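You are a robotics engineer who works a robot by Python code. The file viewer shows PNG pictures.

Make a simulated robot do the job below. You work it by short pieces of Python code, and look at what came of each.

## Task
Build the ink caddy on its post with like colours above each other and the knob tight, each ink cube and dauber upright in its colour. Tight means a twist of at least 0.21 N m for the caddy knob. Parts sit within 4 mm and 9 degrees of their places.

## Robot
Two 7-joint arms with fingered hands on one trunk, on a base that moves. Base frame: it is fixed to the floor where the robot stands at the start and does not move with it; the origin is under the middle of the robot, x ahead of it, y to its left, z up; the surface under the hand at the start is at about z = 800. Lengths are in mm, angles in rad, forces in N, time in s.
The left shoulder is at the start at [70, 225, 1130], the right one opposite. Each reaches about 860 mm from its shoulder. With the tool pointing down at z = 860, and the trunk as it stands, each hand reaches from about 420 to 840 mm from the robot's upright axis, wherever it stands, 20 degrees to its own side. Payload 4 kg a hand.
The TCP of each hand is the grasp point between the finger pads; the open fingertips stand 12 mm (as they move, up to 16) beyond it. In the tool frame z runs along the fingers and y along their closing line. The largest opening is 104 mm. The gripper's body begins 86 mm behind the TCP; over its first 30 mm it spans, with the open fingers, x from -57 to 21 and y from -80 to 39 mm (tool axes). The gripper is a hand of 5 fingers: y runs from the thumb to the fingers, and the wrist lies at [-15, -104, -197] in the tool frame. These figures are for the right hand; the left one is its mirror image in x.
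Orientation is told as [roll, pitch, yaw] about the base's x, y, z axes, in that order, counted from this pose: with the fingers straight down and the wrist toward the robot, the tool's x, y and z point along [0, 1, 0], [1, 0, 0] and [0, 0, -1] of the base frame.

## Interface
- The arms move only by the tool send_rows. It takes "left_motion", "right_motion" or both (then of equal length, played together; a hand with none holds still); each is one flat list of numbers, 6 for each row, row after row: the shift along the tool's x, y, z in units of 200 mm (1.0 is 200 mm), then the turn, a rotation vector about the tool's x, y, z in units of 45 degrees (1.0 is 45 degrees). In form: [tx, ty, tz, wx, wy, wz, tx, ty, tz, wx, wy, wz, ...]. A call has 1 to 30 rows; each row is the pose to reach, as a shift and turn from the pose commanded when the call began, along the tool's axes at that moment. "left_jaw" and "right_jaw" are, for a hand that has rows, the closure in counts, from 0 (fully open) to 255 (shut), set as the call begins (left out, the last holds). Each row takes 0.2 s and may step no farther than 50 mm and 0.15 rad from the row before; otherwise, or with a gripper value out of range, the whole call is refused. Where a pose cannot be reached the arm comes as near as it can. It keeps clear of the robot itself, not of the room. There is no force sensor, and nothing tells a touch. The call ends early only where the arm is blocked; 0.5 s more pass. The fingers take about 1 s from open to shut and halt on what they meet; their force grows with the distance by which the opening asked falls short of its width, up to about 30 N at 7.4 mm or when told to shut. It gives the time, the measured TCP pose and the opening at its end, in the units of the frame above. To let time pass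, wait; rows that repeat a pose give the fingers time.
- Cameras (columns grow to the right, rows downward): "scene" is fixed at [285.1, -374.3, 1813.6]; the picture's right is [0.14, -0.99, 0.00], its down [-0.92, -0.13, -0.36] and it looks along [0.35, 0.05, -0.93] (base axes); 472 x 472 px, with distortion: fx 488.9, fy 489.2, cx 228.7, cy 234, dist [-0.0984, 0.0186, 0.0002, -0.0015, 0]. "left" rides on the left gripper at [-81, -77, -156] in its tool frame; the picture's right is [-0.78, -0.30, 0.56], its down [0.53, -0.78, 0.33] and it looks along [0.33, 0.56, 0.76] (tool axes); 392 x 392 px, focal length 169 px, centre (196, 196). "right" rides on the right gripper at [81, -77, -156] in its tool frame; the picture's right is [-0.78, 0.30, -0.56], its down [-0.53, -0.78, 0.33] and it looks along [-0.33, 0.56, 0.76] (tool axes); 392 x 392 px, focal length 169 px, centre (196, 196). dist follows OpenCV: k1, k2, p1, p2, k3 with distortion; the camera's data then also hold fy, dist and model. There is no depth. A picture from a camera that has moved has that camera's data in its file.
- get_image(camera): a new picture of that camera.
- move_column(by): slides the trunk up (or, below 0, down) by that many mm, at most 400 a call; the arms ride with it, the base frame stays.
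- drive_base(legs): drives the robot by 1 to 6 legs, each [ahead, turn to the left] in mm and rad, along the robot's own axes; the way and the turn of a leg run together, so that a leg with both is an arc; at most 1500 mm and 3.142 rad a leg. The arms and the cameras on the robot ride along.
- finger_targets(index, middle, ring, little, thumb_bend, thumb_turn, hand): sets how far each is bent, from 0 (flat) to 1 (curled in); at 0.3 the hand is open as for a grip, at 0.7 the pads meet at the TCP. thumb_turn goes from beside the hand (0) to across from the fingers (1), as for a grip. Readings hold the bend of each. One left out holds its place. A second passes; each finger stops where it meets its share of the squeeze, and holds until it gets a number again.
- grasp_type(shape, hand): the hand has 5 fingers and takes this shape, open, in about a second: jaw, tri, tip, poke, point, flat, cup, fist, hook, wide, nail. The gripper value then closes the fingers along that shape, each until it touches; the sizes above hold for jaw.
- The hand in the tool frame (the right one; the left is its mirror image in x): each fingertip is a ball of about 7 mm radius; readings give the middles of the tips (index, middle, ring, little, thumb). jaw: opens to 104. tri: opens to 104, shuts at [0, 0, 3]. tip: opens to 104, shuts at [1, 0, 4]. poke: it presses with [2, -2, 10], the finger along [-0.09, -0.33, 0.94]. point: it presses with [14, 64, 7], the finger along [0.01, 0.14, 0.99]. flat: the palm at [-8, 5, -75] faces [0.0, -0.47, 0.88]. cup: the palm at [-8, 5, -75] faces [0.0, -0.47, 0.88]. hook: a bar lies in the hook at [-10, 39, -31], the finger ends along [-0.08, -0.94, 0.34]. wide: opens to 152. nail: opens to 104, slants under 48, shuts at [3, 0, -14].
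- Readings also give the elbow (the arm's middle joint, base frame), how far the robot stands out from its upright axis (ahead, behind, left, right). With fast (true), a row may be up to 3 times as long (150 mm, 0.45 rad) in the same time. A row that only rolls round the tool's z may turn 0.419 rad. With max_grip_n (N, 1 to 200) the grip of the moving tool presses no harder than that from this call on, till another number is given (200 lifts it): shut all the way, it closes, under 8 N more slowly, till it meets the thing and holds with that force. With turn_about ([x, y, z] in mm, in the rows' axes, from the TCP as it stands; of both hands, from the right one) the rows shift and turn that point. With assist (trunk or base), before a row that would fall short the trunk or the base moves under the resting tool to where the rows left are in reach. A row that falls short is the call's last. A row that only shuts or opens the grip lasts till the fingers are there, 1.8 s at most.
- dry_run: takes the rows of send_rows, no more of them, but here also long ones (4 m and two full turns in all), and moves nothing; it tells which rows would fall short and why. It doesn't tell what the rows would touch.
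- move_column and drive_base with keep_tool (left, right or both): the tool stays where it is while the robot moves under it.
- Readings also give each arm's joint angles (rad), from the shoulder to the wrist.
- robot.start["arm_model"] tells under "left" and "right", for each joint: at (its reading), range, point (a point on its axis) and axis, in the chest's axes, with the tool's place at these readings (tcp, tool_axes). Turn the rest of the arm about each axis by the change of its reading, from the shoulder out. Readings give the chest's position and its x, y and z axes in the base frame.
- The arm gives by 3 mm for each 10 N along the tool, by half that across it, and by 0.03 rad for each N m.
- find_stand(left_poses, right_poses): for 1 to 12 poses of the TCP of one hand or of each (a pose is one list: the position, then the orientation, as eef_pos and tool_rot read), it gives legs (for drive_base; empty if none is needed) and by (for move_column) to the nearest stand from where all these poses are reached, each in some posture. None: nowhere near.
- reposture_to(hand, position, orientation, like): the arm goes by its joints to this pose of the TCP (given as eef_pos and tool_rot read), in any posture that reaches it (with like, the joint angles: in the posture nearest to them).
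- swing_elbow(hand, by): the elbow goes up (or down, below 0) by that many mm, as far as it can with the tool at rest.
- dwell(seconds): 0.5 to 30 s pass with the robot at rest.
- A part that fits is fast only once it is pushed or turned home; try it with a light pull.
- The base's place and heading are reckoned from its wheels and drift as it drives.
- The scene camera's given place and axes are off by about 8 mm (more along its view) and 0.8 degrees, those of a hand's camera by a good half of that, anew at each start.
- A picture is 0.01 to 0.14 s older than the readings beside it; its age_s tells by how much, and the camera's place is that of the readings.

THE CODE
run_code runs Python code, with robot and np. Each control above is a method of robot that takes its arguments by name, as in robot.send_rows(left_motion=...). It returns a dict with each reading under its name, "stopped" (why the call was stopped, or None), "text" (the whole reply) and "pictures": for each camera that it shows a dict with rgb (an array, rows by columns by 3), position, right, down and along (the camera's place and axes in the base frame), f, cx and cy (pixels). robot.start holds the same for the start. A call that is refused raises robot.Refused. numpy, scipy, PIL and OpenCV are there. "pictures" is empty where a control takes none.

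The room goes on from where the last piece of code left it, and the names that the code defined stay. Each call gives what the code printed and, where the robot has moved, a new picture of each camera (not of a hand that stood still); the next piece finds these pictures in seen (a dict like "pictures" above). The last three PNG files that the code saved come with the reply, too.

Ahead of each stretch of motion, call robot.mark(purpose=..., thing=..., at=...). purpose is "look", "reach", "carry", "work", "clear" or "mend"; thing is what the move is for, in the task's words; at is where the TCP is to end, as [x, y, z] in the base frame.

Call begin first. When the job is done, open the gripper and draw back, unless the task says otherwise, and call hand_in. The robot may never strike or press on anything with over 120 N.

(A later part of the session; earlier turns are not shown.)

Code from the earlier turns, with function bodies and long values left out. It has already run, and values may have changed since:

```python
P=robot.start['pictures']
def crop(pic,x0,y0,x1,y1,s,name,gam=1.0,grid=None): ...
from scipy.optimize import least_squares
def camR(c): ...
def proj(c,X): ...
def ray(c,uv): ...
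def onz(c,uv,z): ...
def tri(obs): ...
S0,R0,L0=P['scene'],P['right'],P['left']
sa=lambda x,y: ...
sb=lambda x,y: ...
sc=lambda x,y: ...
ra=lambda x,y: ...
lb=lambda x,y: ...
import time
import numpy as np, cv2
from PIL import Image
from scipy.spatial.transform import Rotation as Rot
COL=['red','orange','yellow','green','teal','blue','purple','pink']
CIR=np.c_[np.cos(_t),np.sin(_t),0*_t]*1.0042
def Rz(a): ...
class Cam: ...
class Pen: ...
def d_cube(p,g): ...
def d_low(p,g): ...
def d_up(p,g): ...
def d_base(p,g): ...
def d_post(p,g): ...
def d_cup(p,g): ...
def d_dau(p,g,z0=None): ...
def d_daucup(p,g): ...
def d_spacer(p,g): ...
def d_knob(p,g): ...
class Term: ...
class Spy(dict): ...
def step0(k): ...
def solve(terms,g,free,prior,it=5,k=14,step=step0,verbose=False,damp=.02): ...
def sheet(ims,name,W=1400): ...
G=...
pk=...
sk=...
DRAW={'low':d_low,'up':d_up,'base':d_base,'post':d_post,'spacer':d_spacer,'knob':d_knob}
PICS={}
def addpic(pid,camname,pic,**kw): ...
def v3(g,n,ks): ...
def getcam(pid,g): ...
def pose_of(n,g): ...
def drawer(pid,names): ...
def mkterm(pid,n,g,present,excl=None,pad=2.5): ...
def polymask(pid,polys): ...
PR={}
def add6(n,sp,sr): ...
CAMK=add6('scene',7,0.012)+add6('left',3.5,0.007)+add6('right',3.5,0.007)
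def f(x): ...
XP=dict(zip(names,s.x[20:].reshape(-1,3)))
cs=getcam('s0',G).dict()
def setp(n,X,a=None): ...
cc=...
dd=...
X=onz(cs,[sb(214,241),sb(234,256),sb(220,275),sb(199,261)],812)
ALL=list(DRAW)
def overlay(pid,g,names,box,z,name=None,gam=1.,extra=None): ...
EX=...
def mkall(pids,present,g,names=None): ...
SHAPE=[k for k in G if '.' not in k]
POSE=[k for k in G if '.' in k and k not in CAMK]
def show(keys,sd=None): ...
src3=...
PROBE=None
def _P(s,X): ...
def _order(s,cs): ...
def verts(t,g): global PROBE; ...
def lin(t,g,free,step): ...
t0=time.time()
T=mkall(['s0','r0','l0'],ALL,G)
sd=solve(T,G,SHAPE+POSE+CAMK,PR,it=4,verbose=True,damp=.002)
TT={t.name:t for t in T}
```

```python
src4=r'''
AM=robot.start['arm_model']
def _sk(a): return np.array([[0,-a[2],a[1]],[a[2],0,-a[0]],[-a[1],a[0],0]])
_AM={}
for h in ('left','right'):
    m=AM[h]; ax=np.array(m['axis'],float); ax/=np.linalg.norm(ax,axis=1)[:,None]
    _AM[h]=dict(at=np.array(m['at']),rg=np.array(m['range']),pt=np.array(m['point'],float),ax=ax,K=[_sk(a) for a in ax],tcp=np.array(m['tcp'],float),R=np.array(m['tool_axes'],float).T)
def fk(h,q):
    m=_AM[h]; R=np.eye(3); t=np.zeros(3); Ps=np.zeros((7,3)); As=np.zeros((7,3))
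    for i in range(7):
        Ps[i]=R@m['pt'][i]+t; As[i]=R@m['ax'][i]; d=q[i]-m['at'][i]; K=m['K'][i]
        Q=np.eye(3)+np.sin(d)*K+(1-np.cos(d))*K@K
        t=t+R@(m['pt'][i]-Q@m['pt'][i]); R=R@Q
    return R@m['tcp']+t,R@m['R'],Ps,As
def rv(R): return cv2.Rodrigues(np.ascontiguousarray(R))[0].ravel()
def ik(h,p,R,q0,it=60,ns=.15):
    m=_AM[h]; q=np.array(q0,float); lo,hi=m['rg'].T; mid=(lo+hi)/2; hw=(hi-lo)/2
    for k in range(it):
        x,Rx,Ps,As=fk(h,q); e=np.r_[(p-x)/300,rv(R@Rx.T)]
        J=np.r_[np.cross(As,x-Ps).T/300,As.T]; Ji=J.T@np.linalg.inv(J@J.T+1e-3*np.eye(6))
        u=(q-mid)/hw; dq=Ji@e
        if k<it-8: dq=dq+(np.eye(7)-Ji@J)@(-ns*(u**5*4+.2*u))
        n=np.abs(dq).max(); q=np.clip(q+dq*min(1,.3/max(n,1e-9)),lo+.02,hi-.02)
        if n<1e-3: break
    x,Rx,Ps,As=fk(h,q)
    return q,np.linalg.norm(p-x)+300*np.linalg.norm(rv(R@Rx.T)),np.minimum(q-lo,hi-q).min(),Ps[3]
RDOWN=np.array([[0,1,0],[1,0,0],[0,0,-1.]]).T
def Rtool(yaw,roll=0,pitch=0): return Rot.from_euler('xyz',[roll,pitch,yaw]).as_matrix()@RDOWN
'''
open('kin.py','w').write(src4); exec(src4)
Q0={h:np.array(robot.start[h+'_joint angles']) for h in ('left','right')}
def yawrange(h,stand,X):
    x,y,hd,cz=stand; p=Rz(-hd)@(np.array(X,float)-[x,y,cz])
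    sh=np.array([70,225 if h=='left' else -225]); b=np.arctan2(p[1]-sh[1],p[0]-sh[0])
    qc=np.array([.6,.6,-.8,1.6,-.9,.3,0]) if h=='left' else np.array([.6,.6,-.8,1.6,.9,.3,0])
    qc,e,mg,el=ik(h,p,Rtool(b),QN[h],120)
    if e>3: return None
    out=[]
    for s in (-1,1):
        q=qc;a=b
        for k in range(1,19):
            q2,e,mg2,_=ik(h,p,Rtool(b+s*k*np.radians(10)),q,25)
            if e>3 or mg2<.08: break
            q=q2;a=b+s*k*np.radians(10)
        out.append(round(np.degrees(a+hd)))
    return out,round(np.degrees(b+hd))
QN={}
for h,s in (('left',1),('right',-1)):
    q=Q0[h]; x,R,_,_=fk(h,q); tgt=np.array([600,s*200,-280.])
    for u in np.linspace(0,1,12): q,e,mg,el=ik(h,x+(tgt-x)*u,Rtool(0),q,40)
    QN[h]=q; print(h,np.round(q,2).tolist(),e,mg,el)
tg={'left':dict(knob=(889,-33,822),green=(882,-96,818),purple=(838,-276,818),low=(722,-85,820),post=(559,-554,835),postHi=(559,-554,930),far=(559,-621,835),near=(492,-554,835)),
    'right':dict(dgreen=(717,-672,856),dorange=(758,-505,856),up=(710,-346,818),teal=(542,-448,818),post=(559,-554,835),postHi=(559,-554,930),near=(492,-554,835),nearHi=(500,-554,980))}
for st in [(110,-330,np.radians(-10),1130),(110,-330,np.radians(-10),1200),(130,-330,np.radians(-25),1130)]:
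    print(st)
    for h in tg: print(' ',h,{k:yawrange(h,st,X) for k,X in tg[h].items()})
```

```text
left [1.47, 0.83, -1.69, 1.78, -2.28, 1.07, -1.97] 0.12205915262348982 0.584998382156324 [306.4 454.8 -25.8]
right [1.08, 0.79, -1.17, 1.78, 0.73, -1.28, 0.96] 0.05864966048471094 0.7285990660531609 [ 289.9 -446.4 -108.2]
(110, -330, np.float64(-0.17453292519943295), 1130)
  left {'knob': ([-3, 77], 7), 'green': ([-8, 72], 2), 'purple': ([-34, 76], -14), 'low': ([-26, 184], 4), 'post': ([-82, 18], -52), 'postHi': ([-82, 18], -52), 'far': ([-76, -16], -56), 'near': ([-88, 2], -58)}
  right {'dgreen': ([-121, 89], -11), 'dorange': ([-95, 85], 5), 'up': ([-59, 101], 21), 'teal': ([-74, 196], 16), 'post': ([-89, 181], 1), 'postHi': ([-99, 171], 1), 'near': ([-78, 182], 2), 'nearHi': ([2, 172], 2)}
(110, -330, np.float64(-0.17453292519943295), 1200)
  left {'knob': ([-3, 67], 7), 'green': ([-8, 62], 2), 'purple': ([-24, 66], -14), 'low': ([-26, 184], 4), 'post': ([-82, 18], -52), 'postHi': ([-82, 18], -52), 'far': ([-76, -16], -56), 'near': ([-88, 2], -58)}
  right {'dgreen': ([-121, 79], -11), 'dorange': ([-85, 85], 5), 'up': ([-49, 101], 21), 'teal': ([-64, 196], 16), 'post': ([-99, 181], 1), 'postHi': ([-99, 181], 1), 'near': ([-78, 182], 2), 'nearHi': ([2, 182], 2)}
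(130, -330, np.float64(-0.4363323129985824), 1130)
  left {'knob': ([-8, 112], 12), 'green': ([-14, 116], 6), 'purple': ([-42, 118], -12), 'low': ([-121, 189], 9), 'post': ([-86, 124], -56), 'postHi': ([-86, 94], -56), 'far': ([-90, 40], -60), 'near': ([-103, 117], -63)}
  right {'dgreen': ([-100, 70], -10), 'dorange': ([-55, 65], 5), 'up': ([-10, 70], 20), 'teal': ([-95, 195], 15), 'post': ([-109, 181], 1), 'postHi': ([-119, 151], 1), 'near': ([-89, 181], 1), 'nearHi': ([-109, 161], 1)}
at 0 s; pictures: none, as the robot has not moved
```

```python
QNf=dict(QN)
q,e,mg,el=ik('left',np.array([600,200,-280.]),Rtool(0),QN['right'],100); print(np.round(q,2).tolist(),e,mg,el); QN['left']=q
for st in [(110,-330,np.radians(-10),1130),(110,-330,np.radians(-20),1130),(140,-350,np.radians(-15),1130),(140,-350,np.radians(-15),1060)]:
    print(st)
    for h in tg: print(' ',h,{k:yawrange(h,st,X) for k,X in tg[h].items()})
```

```text
[1.08, 0.79, -1.17, 1.78, 0.73, -1.28, 0.96] 0.05895041803926737 0.7268318937866975 [ 290.   446.7 -108.7]
(110, -330, np.float64(-0.17453292519943295), 1130)
  left {'knob': ([-43, 77], 7), 'green': ([-58, 72], 2), 'purple': ([-84, 76], -14), 'low': ([-146, 124], 4), 'post': ([-162, 28], -52), 'postHi': ([-172, 28], -52), 'far': ([-136, -6], -56), 'near': ([-188, 12], -58)}
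  right {'dgreen': ([-121, 89], -11), 'dorange': ([-95, 85], 5), 'up': ([-59, 101], 21), 'teal': ([-74, 196], 16), 'post': ([-89, 181], 1), 'postHi': ([-99, 171], 1), 'near': ([-78, 182], 2), 'nearHi': ([2, 172], 2)}
(110, -330, np.float64(-0.3490658503988659), 1130)
  left {'knob': ([-60, 90], 10), 'green': ([-66, 94], 4), 'purple': ([-103, 97], -13), 'low': ([-173, 117], 7), 'post': ([-203, 67], -53), 'postHi': ([-193, 77], -53), 'far': ([-167, 33], -57), 'near': ([-230, 50], -60)}
  right {'dgreen': ([-100, 70], -10), 'dorange': ([-65, 65], 5), 'up': ([-20, 80], 20), 'teal': ([-95, 195], 15), 'post': ([-109, 181], 1), 'postHi': ([-109, 151], 1), 'near': ([-88, 182], 2), 'nearHi': ([-108, 162], 2)}
(140, -350, np.float64(-0.2617993877991494), 1130)
  left {'knob': ([-59, 101], 11), 'green': ([-75, 105], 5), 'purple': ([-112, 108], -12), 'low': ([-172, 118], 8), 'post': ([-204, 56], -54), 'postHi': ([-194, 56], -54), 'far': ([-168, 12], -58), 'near': ([-231, 39], -61)}
  right {'dgreen': ([-119, 101], -9), 'dorange': ([-82, 98], 8), 'up': ([-47, 103], 23), 'teal': ([-71, 199], 19), 'post': ([-86, 184], 4), 'postHi': ([-96, 174], 4), 'near': ([5, 185], 5), 'nearHi': ([5, 5], 5)}
(140, -350, np.float64(-0.2617993877991494), 1060)
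  left {'knob': ([-69, 101], 11), 'green': ([-85, 105], 5), 'purple': ([-122, 98], -12), 'low': ([-152, 118], 8), 'post': ([-194, 56], -54), 'postHi': ([-184, 56], -54), 'far': ([-168, 12], -58), 'near': ([-221, 29], -61)}
  right {'dgreen': ([-109, 101], -9), 'dorange': ([-92, 98], 8), 'up': ([-47, 113], 23), 'teal': ([-81, 199], 19), 'post': ([-96, 184], 4), 'postHi': ([-106, 154], 4), 'near': ([5, 5], 5), 'nearHi': ([-105, 155], 5)}
at 0 s; pictures: none, as the robot has not moved
```

```python
cs=getcam('s0',G).dict(); cr=getcam('r0',G).dict()
print('cabinet foot',onz(cs,[(104,329),(290,385)],0), onz(cr,np.array([(0,575),(380,785),(630,962)])/3,0))
print('table edge',onz(cs,[(10,268),(240,337),(472,394)],795))
print('right wall foot',onz(cr,np.array([(630,962),(590,1170)])/3,0))
B=np.array([G['base.x'],G['base.y']])
for n in ALL:
    if n[:2] in('c_','d_','sp'):
        d=np.array([G[n+'.x'],G[n+'.y']])-B; print(n,np.linalg.norm(d).round(1),np.degrees(np.arctan2(d[1],d[0])).round(1),end=' | ')
r=robot.find_stand(left_poses=[[889,-33,822,0,0,0.1],[722,-85,820,0,0,0],[622,-576,835,0,0,-1.9],[559,-554,930,0,0,-1.5],[559,-554,930,0,0,0.5]],
  right_poses=[[717,-672,856,0,0,-.2],[710,-346,818,0,0,0.2],[542,-448,818,0,0,.5],[500,-554,980,0,0,0],[758,-505,856,0,0,0]])
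print(r['text'])
st=(115,-340,np.radians(-15),1130)
for h in tg: print(' ',h,{k:yawrange(h,st,X) for k,X in tg[h].items()})
```

```text
cabinet foot [[ 508.5  126.5    0. ]
 [ 414.6 -579.4    0. ]] [[  502.4   113.3     0. ]
 [  444.4  -641.4     0. ]
 [  309.3 -1407.5     0. ]]
table edge [[ 507.2  143.4  795. ]
 [ 438.4 -378.   795. ]
 [ 390.1 -865.1  795. ]]
right wall foot [[  309.3 -1407.5     0. ]
 [  -58.7 -1416.7     0. ]]
spacer 150.7 -29.8 | c_red 504.6 55.4 | d_red 107.1 -24.3 | c_orange 382.2 56.0 | d_orange 204.7 13.6 | c_yellow 427.7 50.3 | d_yellow 111.6 5.9 | c_green 560.3 54.8 | d_green 197.0 -36.7 | c_teal 107.4 99.3 | d_teal 141.6 28.2 | c_blue 119.4 53.9 | d_blue 185.4 -2.1 | c_purple 393.4 44.9 | d_purple 130.1 -50.0 | c_pink 168.3 17.7 | d_pink 182.3 -20.0 | legs: [[0.0, -1.19], [403.9, 0.0], [0.0, 0.929]]
by: 0.0
  left {'knob': ([-51, 89], 9), 'green': ([-66, 84], 4), 'purple': ([-93, 87], -13), 'low': ([-163, 117], 7), 'post': ([-192, 58], -52), 'postHi': ([-182, 58], -52), 'far': ([-156, 14], -56), 'near': ([-219, 41], -59)}
  right {'dgreen': ([-119, 81], -9), 'dorange': ([-74, 76], 6), 'up': ([-39, 91], 21), 'teal': ([-83, 197], 17), 'post': ([-97, 183], 3), 'postHi': ([-107, 163], 3), 'near': ([-77, 183], 3), 'nearHi': ([-97, 173], 3)}
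at 0 s; pictures: scene
```

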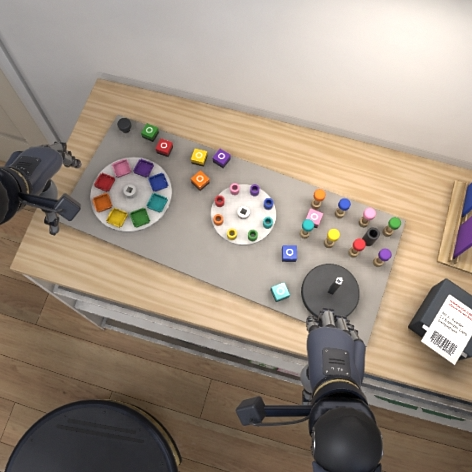

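```python
robot.mark(purpose='reach',thing='ink caddy parts (stand in front of the mat)',at=[655,-550,1097])
r=robot.drive_base(legs=[[0,-1.236],[365,0],[0,0.974]])
print(r['text'])
LOG=[r]
```

```text
time_s: 8.0
left_eef_pos: [668.6, -544.1, 1097.3]
left_tool_rot: [-0.002, 0.0, -0.244]
left_finger_gap: 103.8
left_shape: jaw
left_bend: [0.3, 0.3, 0.3, 0.3, 0.3, 0.97]
left_fingertips: [[-6.3, 58.3, 2.7], [10.9, 59.1, 4.1], [28.7, 60.0, 0.0], [42.6, 56.9, -18.6], [0.5, -58.5, 1.8]]
left_joint angles: [1.913, 0.129, -1.504, 1.438, -1.873, 1.557, -1.84]
left_elbow: [560.7, -198.3, 1242.0]
right_eef_pos: [376.4, -904.0, 1071.2]
right_tool_rot: [0.001, -0.002, -0.245]
right_finger_gap: 103.8
right_shape: jaw
right_bend: [0.3, 0.3, 0.3, 0.3, 0.3, 0.97]
right_fingertips: [[6.7, 56.7, 3.4], [-10.3, 59.1, 4.4], [-27.8, 59.9, -0.4], [-42.3, 57.3, -18.8], [0.3, -59.3, 2.3]]
right_joint angles: [0.794, 2.145, -0.663, 2.056, 1.946, -0.929, 0.119]
right_elbow: [-34.9, -828.7, 1261.2]
trunk travel left (down, up): [-625.0, 315.0]
robot x, y, heading: [123.7, -344.5, -0.246]
stands out: [648.0, 270.0, 308.0, 579.0]
chest position: [129.7, -344.3, 1129.2]
chest axes: [[0.9704, -0.2416, 0.0001], [0.2416, 0.9704, 0.0007], [-0.0003, -0.0007, 1.0]]
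at 8 s; pictures: scene, right, left
```

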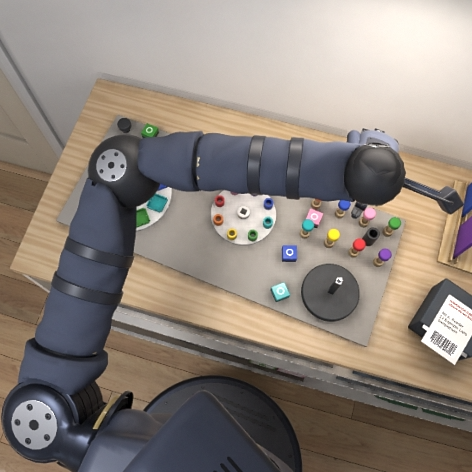

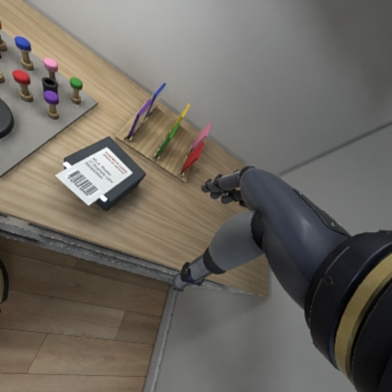

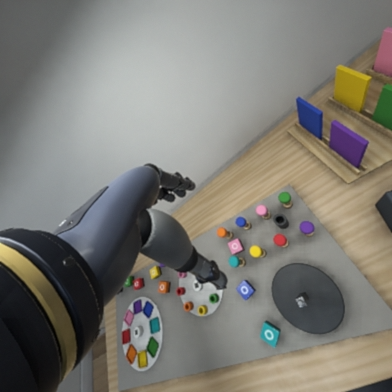

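```python
np.set_printoptions(precision=2,suppress=True,linewidth=160)
def toolpose(r,h): return np.array(r[h+'_eef_pos'],float),Rot.from_euler('xyz',r[h+'_tool_rot']).as_matrix()@RDOWN
for nm,rr,pp in (('start',robot.start,P),('now',r,seen)):
    for h in ('left','right'):
        p,R=toolpose(rr,h); c=pp[h]; print(nm,h,(c['position']-p)@R,(camR(c).T@R).round(4).tolist())
        x,Rx,_,_=fk(h,rr[h+'_joint angles']); C=np.array(rr['chest axes']).T; print('   fk-read',C@x+rr['chest position']-p, rv(C@Rx@R.T)*1000)
print(r['pictures'].keys(), seen.keys())
S1,R1,L1=seen['scene'],seen['right'],seen['left']
PREK=add6('pre',20,.03)
PR['pre.z']=(0,.3);PR['pre.rx']=(0,.0005);PR['pre.ry']=(0,.0005)
for p in ('s0','r0','l0'): PICS[p].update(err='pre',piv=np.array([650,-400,800.]))
addpic('s1','scene',S1,err='pre',piv=np.array([650,-400,800.])); addpic('r1','right',R1); addpic('l1','left',L1)
overlay('l1',G,ALL,(110,180,360,380),5,'a.png'); overlay('r1',G,ALL,(0,20,100,150),7,'b.png');
```

```text
start left [ -80.96  -77.5  -156.82] [[-0.775, -0.2953, 0.5587], [0.5351, -0.777, 0.3316], [0.3362, 0.5559, 0.7602]]
   fk-read [ 0.17  0.58 -1.04] [3.33 0.02 0.01]
start right [  81.56  -79.16 -155.78] [[-0.7745, 0.2965, -0.5588], [-0.5357, -0.7772, 0.3301], [-0.3365, 0.555, 0.7608]]
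   fk-read [-0.92  1.79 -0.45] [-1.18  0.63 -1.82]
now left [ -78.7   -76.84 -156.44] [[-0.7745, -0.2951, 0.5595], [0.5354, -0.7769, 0.3313], [0.3369, 0.5562, 0.7597]]
   fk-read [ 1.07  2.95 -0.69] [ 2.41 -1.21  0.71]
now right [  79.71  -78.54 -156.08] [[-0.7764, 0.2987, -0.555], [-0.5357, -0.7766, 0.3316], [-0.3319, 0.5547, 0.7629]]
   fk-read [ 0.73  2.06 -1.43] [2.41 2.86 1.66]
dict_keys([]) dict_keys(['scene', 'right', 'left'])
at 8 s; pictures: a.png, b.png
```

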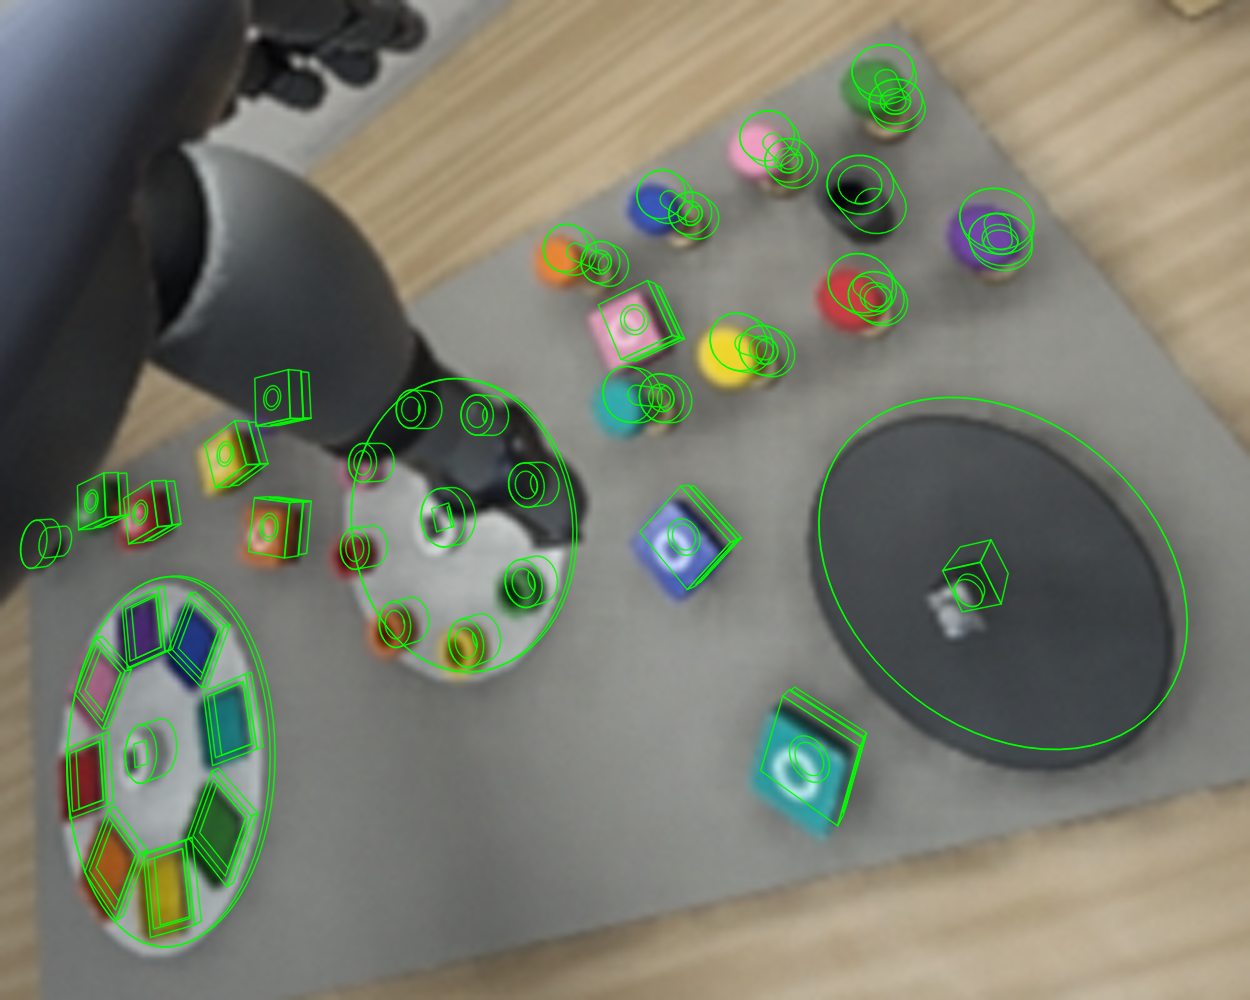

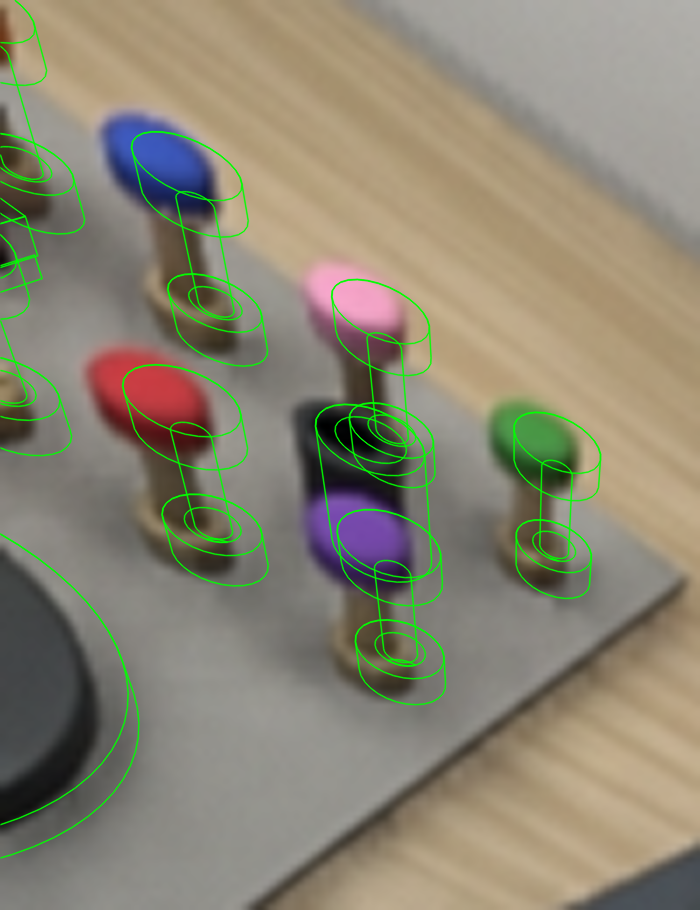

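```python
l1=lambda x,y:np.array([110+x/5,180+y/5]); r1=lambda x,y:np.array([x/7,20+y/7])
cl=getcam('l1',G).dict(); cr=getcam('r1',G).dict()
A=[];Bq=[]
for n,z,c,uv in [('c_teal',20.5,cl,l1(795,775)),('c_blue',20.5,cl,l1(675,552)),('d_red',58,cl,l1(848,299)),('d_green',58,cl,l1(872,88)),('d_orange',58,cl,l1(559,262)),('d_purple',58,cl,l1(983,236)),('low',20,cl,l1(137,765)),('up',16,cl,l1(437,528)),('d_red',58,cr,r1(147,382)),('d_green',58,cr,r1(532,430)),('d_blue',58,cr,r1(157,152))]:
    A.append([G[n+'.x'],G[n+'.y']]); Bq.append(onz(c,uv,G['z0']+z)[0][:2]); print(n,Bq[-1]-A[-1])
A=np.array(A)-[650,-400];Bq=np.array(Bq)-[650,-400]
s=least_squares(lambda x:((A@Rz(x[2])[:2,:2].T+x[:2])-Bq).ravel(),[0,0,0]); print(s.x, s.x[2])
for n in ALL:
    if n!='post':
        v=Rz(s.x[2])[:2,:2]@(np.array([G[n+'.x'],G[n+'.y']])-[650,-400])+s.x[:2]+[650,-400]; setp(n,v)
    if n+'.a' in G: G[n+'.a']+=s.x[2]
G['pre.x'],G['pre.y'],G['pre.rz']=s.x
EX['l1']=polymask('l1',[[l1(0,0),l1(430,0),l1(430,100),l1(360,200),l1(420,310),l1(470,370),l1(560,425),l1(600,500),l1(585,560),l1(520,545),l1(470,515),l1(400,470),l1(330,455),l1(230,410),l1(150,375),l1(100,470),l1(0,610)]])
EX['s1']=polymask('s1',[[(85,135),(400,135),(465,180),(465,215),(350,208),(300,203),(150,200),(135,215),(130,300),(60,300)]])
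G['lo_a']=G['up_a']=0.
SH2=[k for k in SHAPE if k not in('lo_a','up_a')]
t0=time.time()
T=mkall(['s0','r0','l0','l1','r1'],ALL,G)+mkall(['s1'],ALL,G,['base'])
sd=solve(T,G,SH2+POSE+CAMK+PREK,PR,it=4,verbose=True,damp=.002); print(time.time()-t0)
show(SH2,sd);show(POSE,sd);show(CAMK+PREK,sd)
overlay('l1',G,ALL,(210,180,360,350),7,'a.png'); overlay('r1',G,ALL,(0,20,100,150),7,'b.png');
crop(L1,285,285,320,320,20,'c.png',0.6)
```

```text
c_teal [-1.49  9.09]
c_blue [-2.47  7.91]
d_red [-1.77  8.24]
d_green [-2.81  8.7 ]
d_orange [-3.28  7.24]
d_purple [-1.82  8.38]
low [-3.62  5.15]
up [-2.28  6.25]
d_red [0.51 8.37]
d_green [-0.34  7.66]
d_blue [-1.    7.03]
[-2.09  7.57  0.  ] 0.002156154367374533
rms 8.79 step 5.59
rms 8.4 step 3.1
rms 8.3 step 2.15
rms 8.27 step 1.34
50.508185386657715
z0 797.88±2.97, cu_h 15.16±0.08, cu_hb 14.53±0.09, cu_zb 9.34±0.27, cu_z 21.37±0.16, cu_r1 7.65±0.08, cu_r0 5.24±0.07, lo_t 4.76±0.16, lo_R 93.45±0.43, lo_r 67.16±0.31, lo_ho 18.67±0.09, lo_hi 15.47±0.10, lo_w 4.96±0.12, hub_r 14.36±0.10, lo_hz 20.58±0.21, hole_h 5.87±0.07, up_t 4.93±0.16, up_R 73.22±0.34, up_r 58.92±0.27, so_ro 10.42±0.06, so_ri 6.45±0.06, so_z 22.45±0.17, up_hz 16.18±0.21, ba_R 60.54±0.28, ba_t 16.60±0.23, po_h 5.89±0.06, po_z 97.25±0.56, st_r 3.54±0.09, st_z 111.85±0.65, cp_ro 11.23±0.08, cp_ri 6.55±0.13, cp_z 13.02±0.19, da_r 5.33±0.08, da_R 12.07±0.06, da_z0 47.03±0.28, da_z 59.06±0.31, sp_ro 13.40±0.09, sp_ri 8.53±0.12, sp_z 43.56±0.32, kn_r 9.77±0.28, kn_R 15.78±0.17, kn_z0 13.95±0.56, kn_z 25.44±0.44, sig_scene 0.53±0.01, sig_left 0.70±0.01, sig_right 0.66±0.01
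low.x 718.56±2.04, low.y -77.85±2.76, low.a 76.13±0.13, up.x 707.28±1.80, up.y -338.51±1.94, up.a 72.82±0.13, c_green.x 878.43±2.37, c_green.y -88.87±2.77, c_green.a -17.63±0.63, c_red.x 842.66±2.24, c_red.y -131.51±2.61, c_red.a -12.32±0.55, c_yellow.x 828.99±2.13, c_yellow.y -217.35±2.32, c_yellow.a -7.59±0.49, c_purple.x 834.77±2.11, c_purple.y -268.76±2.17, c_purple.a -26.69±0.63, c_orange.x 770.01±1.99, c_orange.y -229.85±2.26, c_orange.a -37.51±0.40, c_blue.x 627.05±1.67, c_blue.y -449.58±1.71, c_blue.a 7.28±0.41, c_teal.x 539.45±1.67, c_teal.y -440.31±1.73, c_teal.a 29.95±0.33, c_pink.x 716.79±1.77, c_pink.y -494.45±1.69, c_pink.a -14.69±0.47, d_orange.x 755.17±1.84, d_orange.y -497.49±1.70, d_blue.x 741.92±1.81, d_blue.y -552.74±1.68, d_pink.x 728.04±1.78, d_pink.y -608.05±1.69, d_teal.x 681.19±1.71, d_teal.y -478.93±1.69, d_yellow.x 667.46±1.69, d_yellow.y -534.21±1.65, d_green.x 714.66±1.77, d_green.y -663.38±1.74, d_red.x 654.18±1.68, d_red.y -589.75±1.65, d_purple.x 640.70±1.68, d_purple.y -645.05±1.69, spacer.x 688.30±1.72, spacer.y -621.10±1.68, knob.x 885.12±2.46, knob.y -26.29±3.01, base.x 556.27±1.64, base.y -545.48±1.64, post.a -17.91±0.77
scene.x 3.36±2.18, scene.y 3.18±1.99, scene.z 3.30±3.56, scene.rx -0.44±0.05, scene.ry -0.24±0.06, scene.rz -0.61±0.12, left.x -1.02±1.83, left.y -2.33±1.72, left.z 0.48±1.97, left.rx -0.44±0.07, left.ry 0.18±0.05, left.rz -0.29±0.10, right.x -1.61±2.06, right.y 0.76±2.26, right.z -1.04±2.03, right.rx 0.33±0.08, right.ry 0.08±0.05, right.rz 0.08±0.10, pre.x -2.10±1.17, pre.y 6.03±2.20, pre.z 0.00±0.19, pre.rx -0.01±0.02, pre.ry 0.02±0.03, pre.rz -0.11±0.02
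at 8 s; pictures: a.png, b.png, c.png
```

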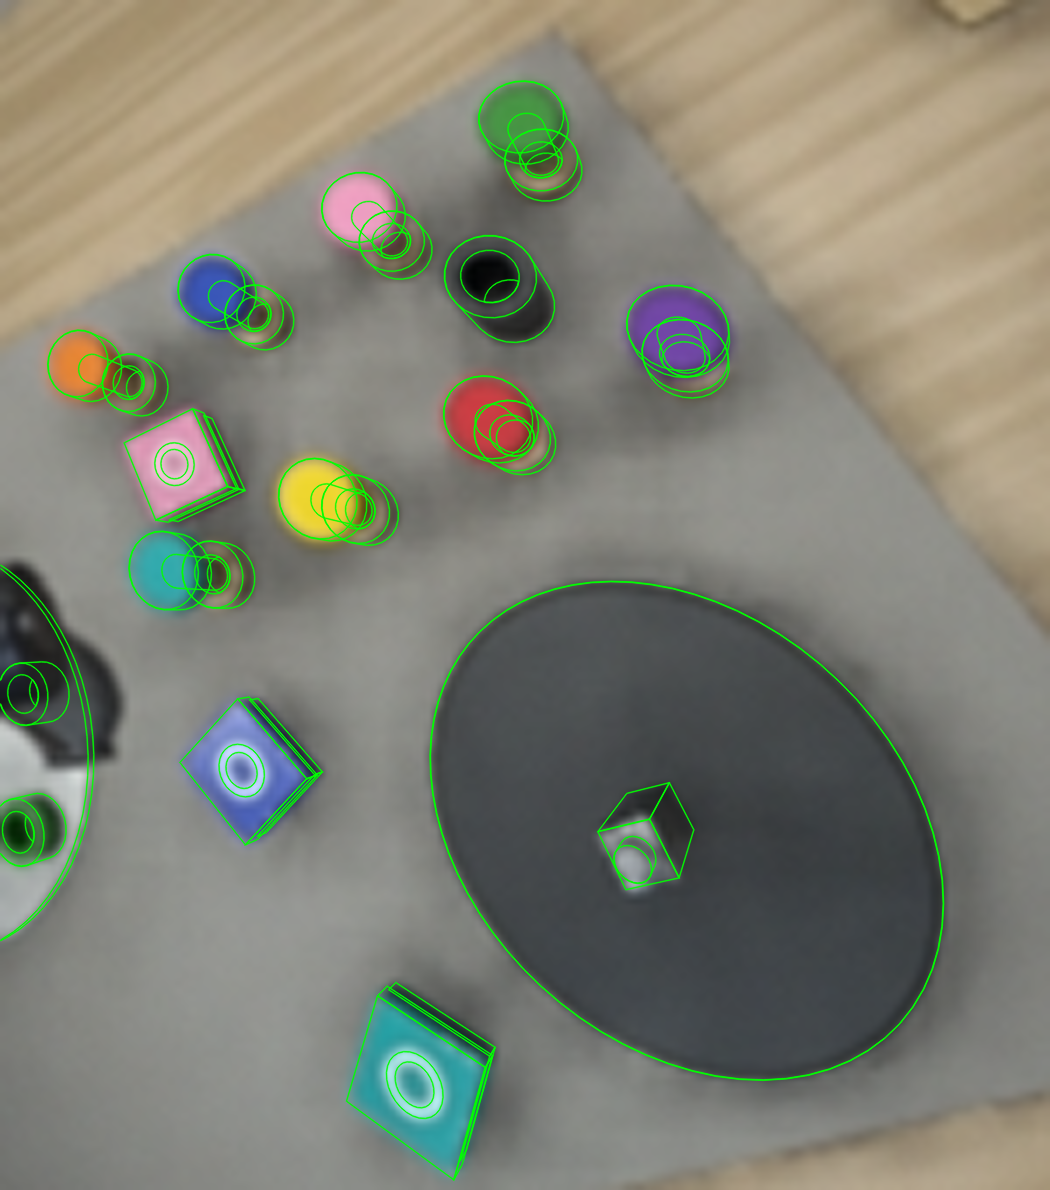

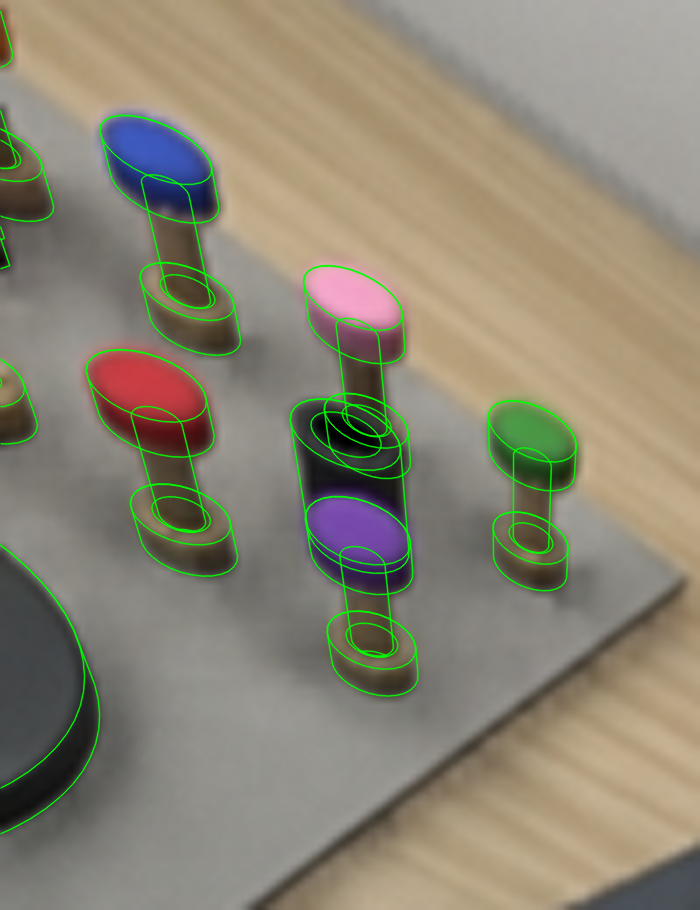

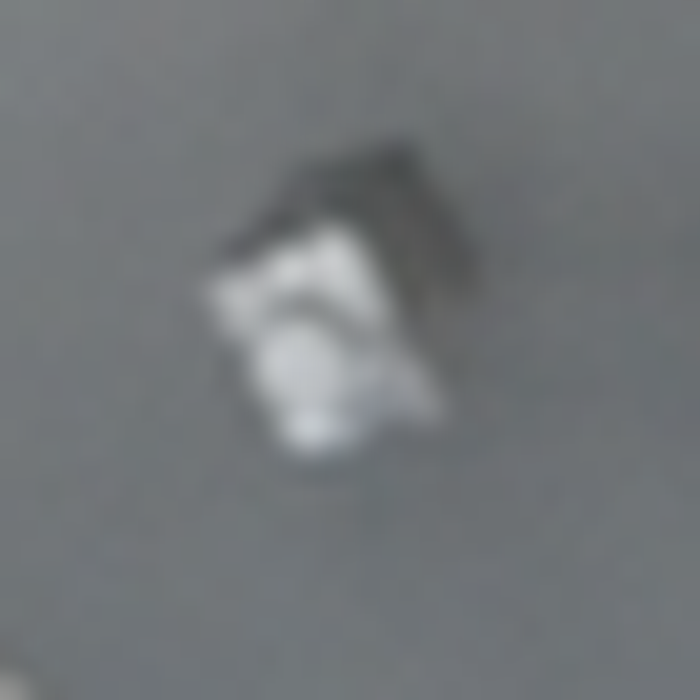

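```python
CH_P=np.array(r['chest position']); CH_R=Rz(-0.244)
def tochest(p,R): return CH_R.T@(np.array(p,float)-CH_P),CH_R.T@R
qL=np.array(r['left_joint angles'])
pT=[716,-78,950]; RT=Rtool(np.radians(-10))
q1,e,mg,el=ik('left',*tochest(pT,RT),QN['left'],150); print(q1,e,mg,CH_R@el+CH_P)
for u in np.linspace(0,1,11):
    x,R,Ps,_=fk('left',qL+(q1-qL)*u); x=CH_R@x+CH_P; R=CH_R@R
    print(round(u,1),x,'z',R[:,2],'cam',x+R@[-81,-77,-156],'el',CH_R@Ps[3]+CH_P)
```

```text
[ 0.88  1.42 -0.76  2.01  1.16 -1.2   0.66] 0.056687012135357734 0.5029488301708755 [ 385.5   158.49 1100.93]
0.0 [ 669.65 -541.17 1096.59] z [ 0. -0. -1.] cam [ 575.34 -601.2  1252.57] el [ 558.42 -195.55 1241.22]
0.1 [ 623.43 -574.7  1090.32] z [-0.4  -0.42 -0.81] cam [ 612.18 -563.68 1281.58] el [ 572.55 -155.21 1208.76]
0.2 [ 599.17 -589.39 1136.28] z [-0.59 -0.74 -0.33] cam [ 670.2  -504.25 1292.9 ] el [ 577.91 -113.72 1175.91]
0.3 [ 619.38 -573.09 1204.85] z [-0.45 -0.86  0.24] cam [ 730.11 -430.76 1270.48] el [ 574.46  -71.81 1144.69]
0.4 [ 681.47 -522.31 1258.8 ] z [-0.01 -0.77  0.63] cam [ 768.38 -356.3  1217.41] el [ 562.61  -30.3  1117.06]
0.5 [ 762.43 -443.68 1271.46] z [ 0.5  -0.53  0.68] cam [ 772.   -292.79 1153.27] el [ 543.2     9.91 1094.77]
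0.6 [ 832.26 -350.94 1236.12] z [ 0.89 -0.25  0.39] cam [ 744.9  -245.79 1101.44] el [ 517.47   47.88 1079.31]
0.7 [ 867.13 -259.34 1164.67] z [ 1.   -0.02 -0.09] cam [ 703.22 -213.36 1076.09] el [ 487.     82.64 1071.78]
0.8 [ 856.35 -180.54 1079.06] z [ 0.82  0.09 -0.57] cam [ 664.66 -189.15 1076.72] el [ 453.56  113.25 1072.83]
0.9 [ 802.27 -120.14 1001.87] z [ 0.44  0.08 -0.89] cam [ 639.24 -167.09 1091.56] el [ 419.08  138.8  1082.65]
1.0 [716.02 -77.98 949.98] z [ 0. -0. -1.] cam [ 626.11 -144.37 1105.99] el [ 385.5   158.49 1100.93]
at 8 s; pictures: none, as the robot has not moved
```

```python
robot.mark(purpose='reach',thing='lower tray (ink cube tier)',at=pT)
r=robot.reposture_to(hand='left',position=pT,orientation=[0,0,float(np.radians(-10))],like=[float(v) for v in q1]); LOG.append(r)
print(r['text'])
r=robot.grasp_type(shape='tri',hand='left'); LOG.append(r)
print(r['text'])
```

```text
time_s: 13.1
left_eef_pos: [715.4, -77.3, 951.2]
left_tool_rot: [-0.001, -0.002, -0.174]
left_finger_gap: 103.9
left_shape: jaw
left_bend: [0.3, 0.3, 0.3, 0.3, 0.3, 0.97]
left_fingertips: [[-6.3, 58.3, 2.7], [10.9, 59.1, 4.1], [28.7, 60.0, 0.0], [42.6, 56.9, -18.6], [0.5, -58.5, 1.8]]
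left_joint angles: [0.857, 1.424, -0.744, 2.009, 1.154, -1.19, 0.656]
left_elbow: [385.9, 157.5, 1102.6]
right_eef_pos: [376.4, -903.5, 1071.4]
right_tool_rot: [0.001, -0.002, -0.246]
right_finger_gap: 103.8
right_shape: jaw
right_bend: [0.3, 0.3, 0.3, 0.3, 0.3, 0.97]
right_fingertips: [[6.7, 56.7, 3.4], [-10.3, 59.1, 4.4], [-27.8, 59.9, -0.4], [-42.3, 57.3, -18.8], [0.3, -59.3, 2.3]]
right_joint angles: [0.796, 2.145, -0.667, 2.058, 1.944, -0.925, 0.119]
right_elbow: [-32.5, -828.6, 1261.0]
trunk travel left (down, up): [-625.0, 315.0]
robot x, y, heading: [123.7, -344.5, -0.246]
stands out: [581.0, 270.0, 620.0, 579.0]
chest position: [129.6, -345.9, 1131.0]
chest axes: [[0.9702, -0.2424, -0.0001], [0.2424, 0.9702, 0.0], [0.0001, 0.0, 1.0]]
time_s: 14.0
left_eef_pos: [715.6, -77.5, 951.1]
left_tool_rot: [-0.003, -0.002, -0.174]
left_finger_gap: 102.2
left_shape: tri
left_bend: [0.31, 0.3, 0.92, 0.93, 0.3, 0.97]
left_fingertips: [[-7.5, 58.2, 3.5], [9.1, 58.8, 4.4], [25.5, -7.0, -50.1], [36.5, -9.0, -58.1], [0.5, -58.5, 1.8]]
left_joint angles: [0.857, 1.424, -0.744, 2.007, 1.154, -1.189, 0.658]
left_elbow: [386.5, 158.3, 1101.0]
right_eef_pos: [376.3, -903.5, 1071.5]
right_tool_rot: [0.001, -0.002, -0.246]
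right_finger_gap: 103.8
right_shape: jaw
right_bend: [0.3, 0.3, 0.3, 0.3, 0.3, 0.97]
right_fingertips: [[6.7, 56.7, 3.4], [-10.3, 59.1, 4.4], [-27.8, 59.9, -0.4], [-42.3, 57.3, -18.8], [0.3, -59.3, 2.3]]
right_joint angles: [0.796, 2.145, -0.667, 2.058, 1.944, -0.925, 0.119]
right_elbow: [-32.5, -828.6, 1261.0]
trunk travel left (down, up): [-625.0, 315.0]
robot x, y, heading: [123.7, -344.5, -0.246]
stands out: [581.0, 270.0, 620.0, 579.0]
chest position: [129.5, -345.9, 1131.0]
chest axes: [[0.9702, -0.2424, -0.0001], [0.2424, 0.9702, 0.0], [0.0001, 0.0, 1.0]]
at 14 s; pictures: scene, left
```

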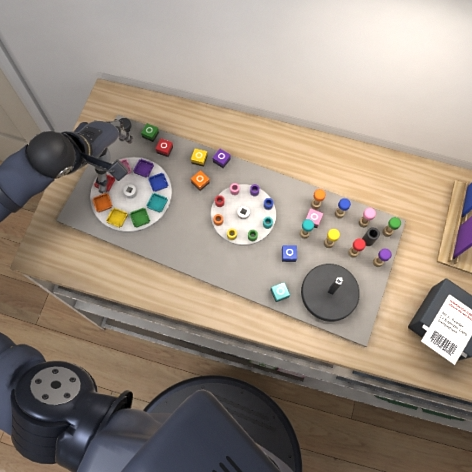

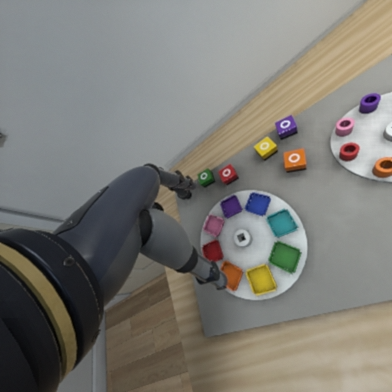

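```python
src5=r'''
rad=np.radians
def Rof(e): return Rot.from_euler('xyz',e).as_matrix()@RDOWN
def W(p,yaw,v=45,b=30,roll=0,pitch=0): return dict(x=np.r_[np.array(p,float),rad(roll),rad(pitch),rad(yaw)],v=v,b=b)
def plan(x0,wps,acc=16,wstep=.135):
    """rows (absolute x,y,z,roll,pitch,yaw) along a path with rounded corners; v in mm a row"""
    X=[np.array(x0,float)]+[w['x'] for w in wps]; n=len(wps)
    ln=lambda d:max(np.linalg.norm(d[:3]),np.linalg.norm(d[3:])*45/wstep,1e-6)
    L=[ln(X[i+1]-X[i]) for i in range(n)]; pts=[X[0]]; vs=[wps[0]['v']]
    for i in range(n):
        a=pts[-1]; b=min(wps[i]['b'],L[i]*(.5 if i else 1),L[i+1]*(.5 if i<n-2 else 1)) if i<n-1 else 0
        e=X[i+1]-(X[i+1]-X[i])*b/L[i]; m=max(2,int(ln(e-a)/.5)+1)
        for u in np.linspace(0,1,m)[1:]: pts.append(a+(e-a)*u); vs.append(wps[i]['v'])
        if b>0:
            f=X[i+1]+(X[i+2]-X[i+1])*b/L[i+1]
            for u in np.linspace(0,1,max(3,int(b*3)))[1:]:
                pts.append((1-u)**2*e+2*u*(1-u)*X[i+1]+u*u*f); vs.append(wps[i]['v']*(1-u)+wps[i+1]['v']*u)
    pts=np.array(pts); ds=np.array([ln(d) for d in np.diff(pts,axis=0)]); v=np.array(vs,float); v[0]=v[-1]=0
    for i in range(1,len(v)): v[i]=min(v[i],np.sqrt(v[i-1]**2+2*acc*ds[i-1]))
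    for i in range(len(v)-2,-1,-1): v[i]=min(v[i],np.sqrt(v[i+1]**2+2*acc*ds[i]))
    t=np.r_[0,np.cumsum(ds/np.maximum((v[1:]+v[:-1])/2,1e-3))]; N=max(1,int(np.ceil(t[-1]-.05)))
    tt=np.linspace(0,t[-1],N+1)[1:]
    return np.array([np.interp(tt,t,pts[:,k]) for k in range(6)]).T
def rel(x0,rows):
    R0=Rof(x0[3:]); out=[]
    for x in rows: out+=list(R0.T@(x[:3]-x0[:3])/200)+list(Rot.from_matrix(R0.T@Rof(x[3:])).as_rotvec()/(np.pi/4))
    return [float(v) for v in out]
def pair(rows):
    n=max(len(v) for v in rows.values())
    return {h:np.r_[v,np.repeat(v[-1:],n-len(v),0)] for h,v in rows.items()},n
def delay(h,rows,k): return np.r_[np.repeat(CMD[h][None],k,0),rows]
def dry(**rows):
    rows,n=pair(rows); r=robot.dry_run(**{h+'_motion':rel(CMD[h],v[:30] if n<=30 else v[np.linspace(0,n-1,30).round().astype(int)]) for h,v in rows.items()}); return r['text']
def brief(r,hs=('left','right')):
    print('t',r['time_s'],'stopped:',r['stopped'],'chest z',r['chest position'][2])
    for h in hs:
        print(' ',h,r[h+'_eef_pos'],'err',np.array(r[h+'_eef_pos'])-CMD[h][:3],'rot err mrad',(((np.array(r[h+'_tool_rot'])-CMD[h][3:]+np.pi)%(2*np.pi)-np.pi)*1000).round(),'gap',r[h+'_finger_gap'],'bend',r[h+'_bend'],'\n     tips',[r[h+'_fingertips'][i] for i in (0,1,4)],'q',r[h+'_joint angles'])
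def go(left=None,right=None,quiet=False,**kw):
    rows,n=pair({h:v for h,v in (('left',left),('right',right)) if v is not None})
    for i in range(0,n,30):
        r=robot.send_rows(**{h+'_motion':rel(CMD[h],v[i:i+30]) for h,v in rows.items()},**kw); LOG.append(r); kw={}
        for h,v in rows.items(): CMD[h]=v[i:i+30][-1].copy()
        if r['stopped']:
            print('STOPPED',r['text']); raise RuntimeError('stopped')
    if not quiet: brief(r,list(rows))
    return r
'''
open('mot.py','w').write(src5); exec(src5)
CMD={'left':np.r_[pT,0,0,rad(-10)],'right':np.array([376.3,-903.7,1071.2,0,0,-0.245])}
for i in range(3):
    q=robot.get_image(camera='left'); c=q['pictures']['left']; print(c['position'],c['along'],q.get('left_eef_pos'),c['age_s'])
L2=seen['left']; S2=seen['scene']
R=Rof(CMD['left'][3:]); print(L2['position'],(L2['position']-CMD['left'][:3])@R,(camR(L2).T@R).round(4).tolist())
print(q['text'])
rowsR=plan(CMD['right'],[W((520,-560,1000),20,b=100),W((539,-440,915),30)])
print(len(rowsR)); print(dry(right=rowsR))
```

```text
[ 627.2 -144.  1106.7] [ 0.61  0.23 -0.76] None 0.031
[ 627.2 -144.  1106.7] [ 0.61  0.23 -0.76] None 0.031
[ 627.2 -144.  1106.7] [ 0.61  0.23 -0.76] None 0.031
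[ 627.2 -144.  1106.7] [ -80.42  -75.99 -156.7 ] [[-0.7783, -0.2952, 0.5542], [0.5342, -0.7751, 0.3373], [0.3301, 0.5586, 0.761]]
taken
15
every row is in reach
right fingertips at the last pose, as now bent (base frame): [[585.0, -404.0, 912.0], [594.0, -418.0, 911.0], [603.0, -433.0, 915.0], [609.0, -447.0, 934.0], [487.0, -468.0, 913.0]]
at 14 s; pictures: scene
```

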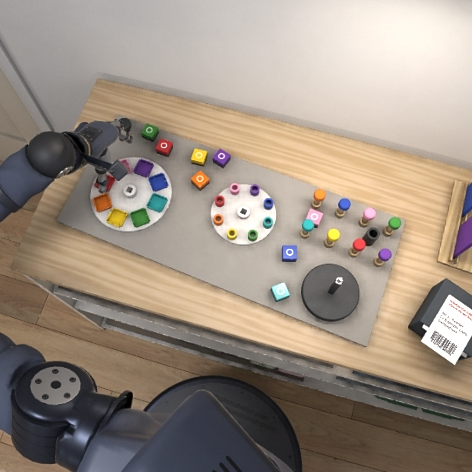

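```python
RL2=LOG[-1]
robot.mark(purpose='reach',thing='teal ink cube',at=[539,-440,915])
r=robot.grasp_type(shape='tri',hand='right'); LOG.append(r)
r=go(right=rowsR,right_jaw=125); brief(r)
S3,R3=seen.get('scene'),seen.get('right')
```

```text
t 18.8 stopped: None chest z 1129.0
  right [539.0, -438.7, 914.7] err [ 0.   1.3 -0.3] rot err mrad [-1.  7.  0.] gap 51.9 bend [0.5, 0.5, 0.95, 0.96, 0.51, 1.0] 
     tips [[8.4, 32.7, 4.6], [-9.7, 33.2, 3.9], [-0.2, -34.4, 2.8]] q [1.033, 0.459, -1.08, 2.208, 0.85, -1.546, 0.695]
t 18.8 stopped: None chest z 1129.0
  left [715.6, -77.8, 951.0] err [-0.4  0.2  1. ] rot err mrad [-3. -2.  1.] gap 102.2 bend [0.31, 0.3, 0.95, 0.96, 0.3, 0.97] 
     tips [[-7.5, 58.2, 3.5], [9.1, 58.8, 4.4], [-0.4, -59.9, 2.1]] q [0.86, 1.422, -0.742, 2.007, 1.155, -1.196, 0.656]
  right [539.0, -438.7, 914.7] err [ 0.   1.3 -0.3] rot err mrad [-1.  7.  0.] gap 51.9 bend [0.5, 0.5, 0.95, 0.96, 0.51, 1.0] 
     tips [[8.4, 32.7, 4.6], [-9.7, 33.2, 3.9], [-0.2, -34.4, 2.8]] q [1.033, 0.459, -1.08, 2.208, 0.85, -1.546, 0.695]
at 19 s; pictures: scene, right
```

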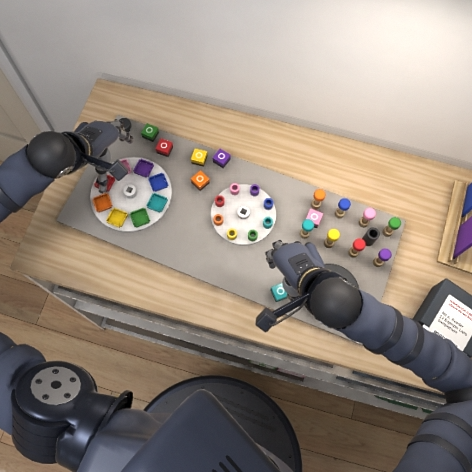

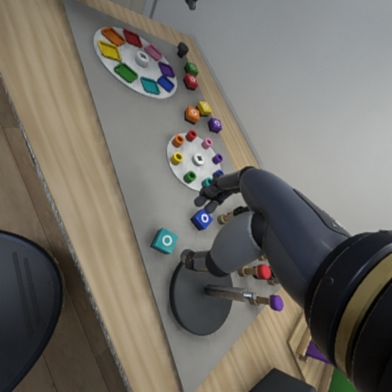

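```python
S3,R3=seen['scene'],seen['right']; RR3=LOG[-1]
MOUNT={}
for h,sg in (('right',1),('left',-1)):
    M=np.array([[-.776,sg*.297,-sg*.557],[-sg*.535,-.777,.332],[-sg*.334,.556,.761]]).T; u,_,vt=np.linalg.svd(M); MOUNT[h]=(np.array([sg*80.5,-77.5,-156.2]),u@vt)
ERRK=[]
def addhand(pid,h,pic,rd,w=.5):
    """a hand camera's picture; the tool's pose is the mean of the reading and of the camera's own data"""
    p,R=toolpose(rd,h); mp,mR=MOUNT[h]; Rc=camR(pic)@mR.T; pc=pic['position']-Rc@mp
    dv=Rot.from_matrix(Rc@R.T).as_rotvec(); Rm=Rot.from_rotvec(dv*w).as_matrix()@R
    cm=(1-w)*(p+R@mp)+w*np.asarray(pic['position']); pm=(1-w)*p+w*(pic['position']-Rm@mp)
    addpic(pid,h,pic,err='e'+pid,piv=pm,tool=(pm,Rm),rd=rd); PICS[pid]['p']=pm+Rm@mp; PICS[pid]['R']=Rm@mR
    print(pid,'camera-reading',pc-p,dv*1000)
    return add6('e'+pid,.6,.0015)
keep={p:PICS[p] for p in PICS}
for pid_,h,pic,rd in (('l0','left',L0,robot.start),('r0','right',R0,robot.start),('l1','left',L1,LOG[0]),('r1','right',R1,LOG[0]),('l2','left',L2,RL2),('r3','right',R3,RR3)):
    ks=addhand(pid_,h,pic,rd)
    ERRK+=ks
def getcam(pid,g):
    q=PICS[pid]; n=q['cam']; R=q['R']; p=q['p']
    p=p+R@v3(g,n,'xyz'); R=R@Rot.from_rotvec(v3(g,n,('rx','ry','rz'))).as_matrix()
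    for e,piv in ((q.get('err'),q.get('piv')),('pre' if pid in('l0','r0') else None,np.array([650,-400,800.]))):
        if e:
            Q=Rot.from_rotvec(v3(g,e,('rx','ry','rz'))).as_matrix(); p=piv+Q@(p-piv)+v3(g,e,'xyz'); R=Q@R
    return Cam(p,R,q['pic'])
def toolof(pid,g):
    q=PICS[pid]; p,R=q['tool']; e=q['err']
    return p+v3(g,e,'xyz'),Rot.from_rotvec(v3(g,e,('rx','ry','rz'))).as_matrix()@R
def balls(pid,g,p,R,tips,r=7):
    cam=getcam(pid,g); out=[]
    for t in tips:
        c=p+R@np.array(t); d=c-cam.p; d/=np.linalg.norm(d); a=np.cross(d,[0,0,1.]); a/=np.linalg.norm(a); b=np.cross(d,a)
        out.append(('tip',cam(c+r*(CIR[:,:1]*a+CIR[:,1:2]*b))))
    return out
a=overlay('r3',G,['base','post','c_teal','c_blue'],(140,170,290,340),7,'a.png',.6,balls('r3',G,*toolof('r3',G),RR3['right_fingertips']))
a=overlay('l2',G,['low','knob','c_green'],(150,150,320,310),7,'b.png',.6,balls('l2',G,*toolof('l2',G),RL2['left_fingertips']))
crop(R3,140,170,290,340,7,'c.png',.6)
```

```text
l0 camera-reading [ 0.03 -0.05  0.84] [ 2.04 -0.75  1.07]
r0 camera-reading [-1.82  0.58 -0.25] [-2.76  0.68 -0.62]
l1 camera-reading [1.29 2.11 0.56] [ 2.64 -1.77  1.11]
r1 camera-reading [-1.29 -0.1  -0.41] [2.18 1.39 1.34]
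l2 camera-reading [ 2.35 -1.56 -0.71] [-1.96 -1.12 -1.21]
r3 camera-reading [-0.15 -0.01 -0.48] [-0.19 -1.58  3.08]
at 19 s; pictures: a.png, b.png, c.png
```

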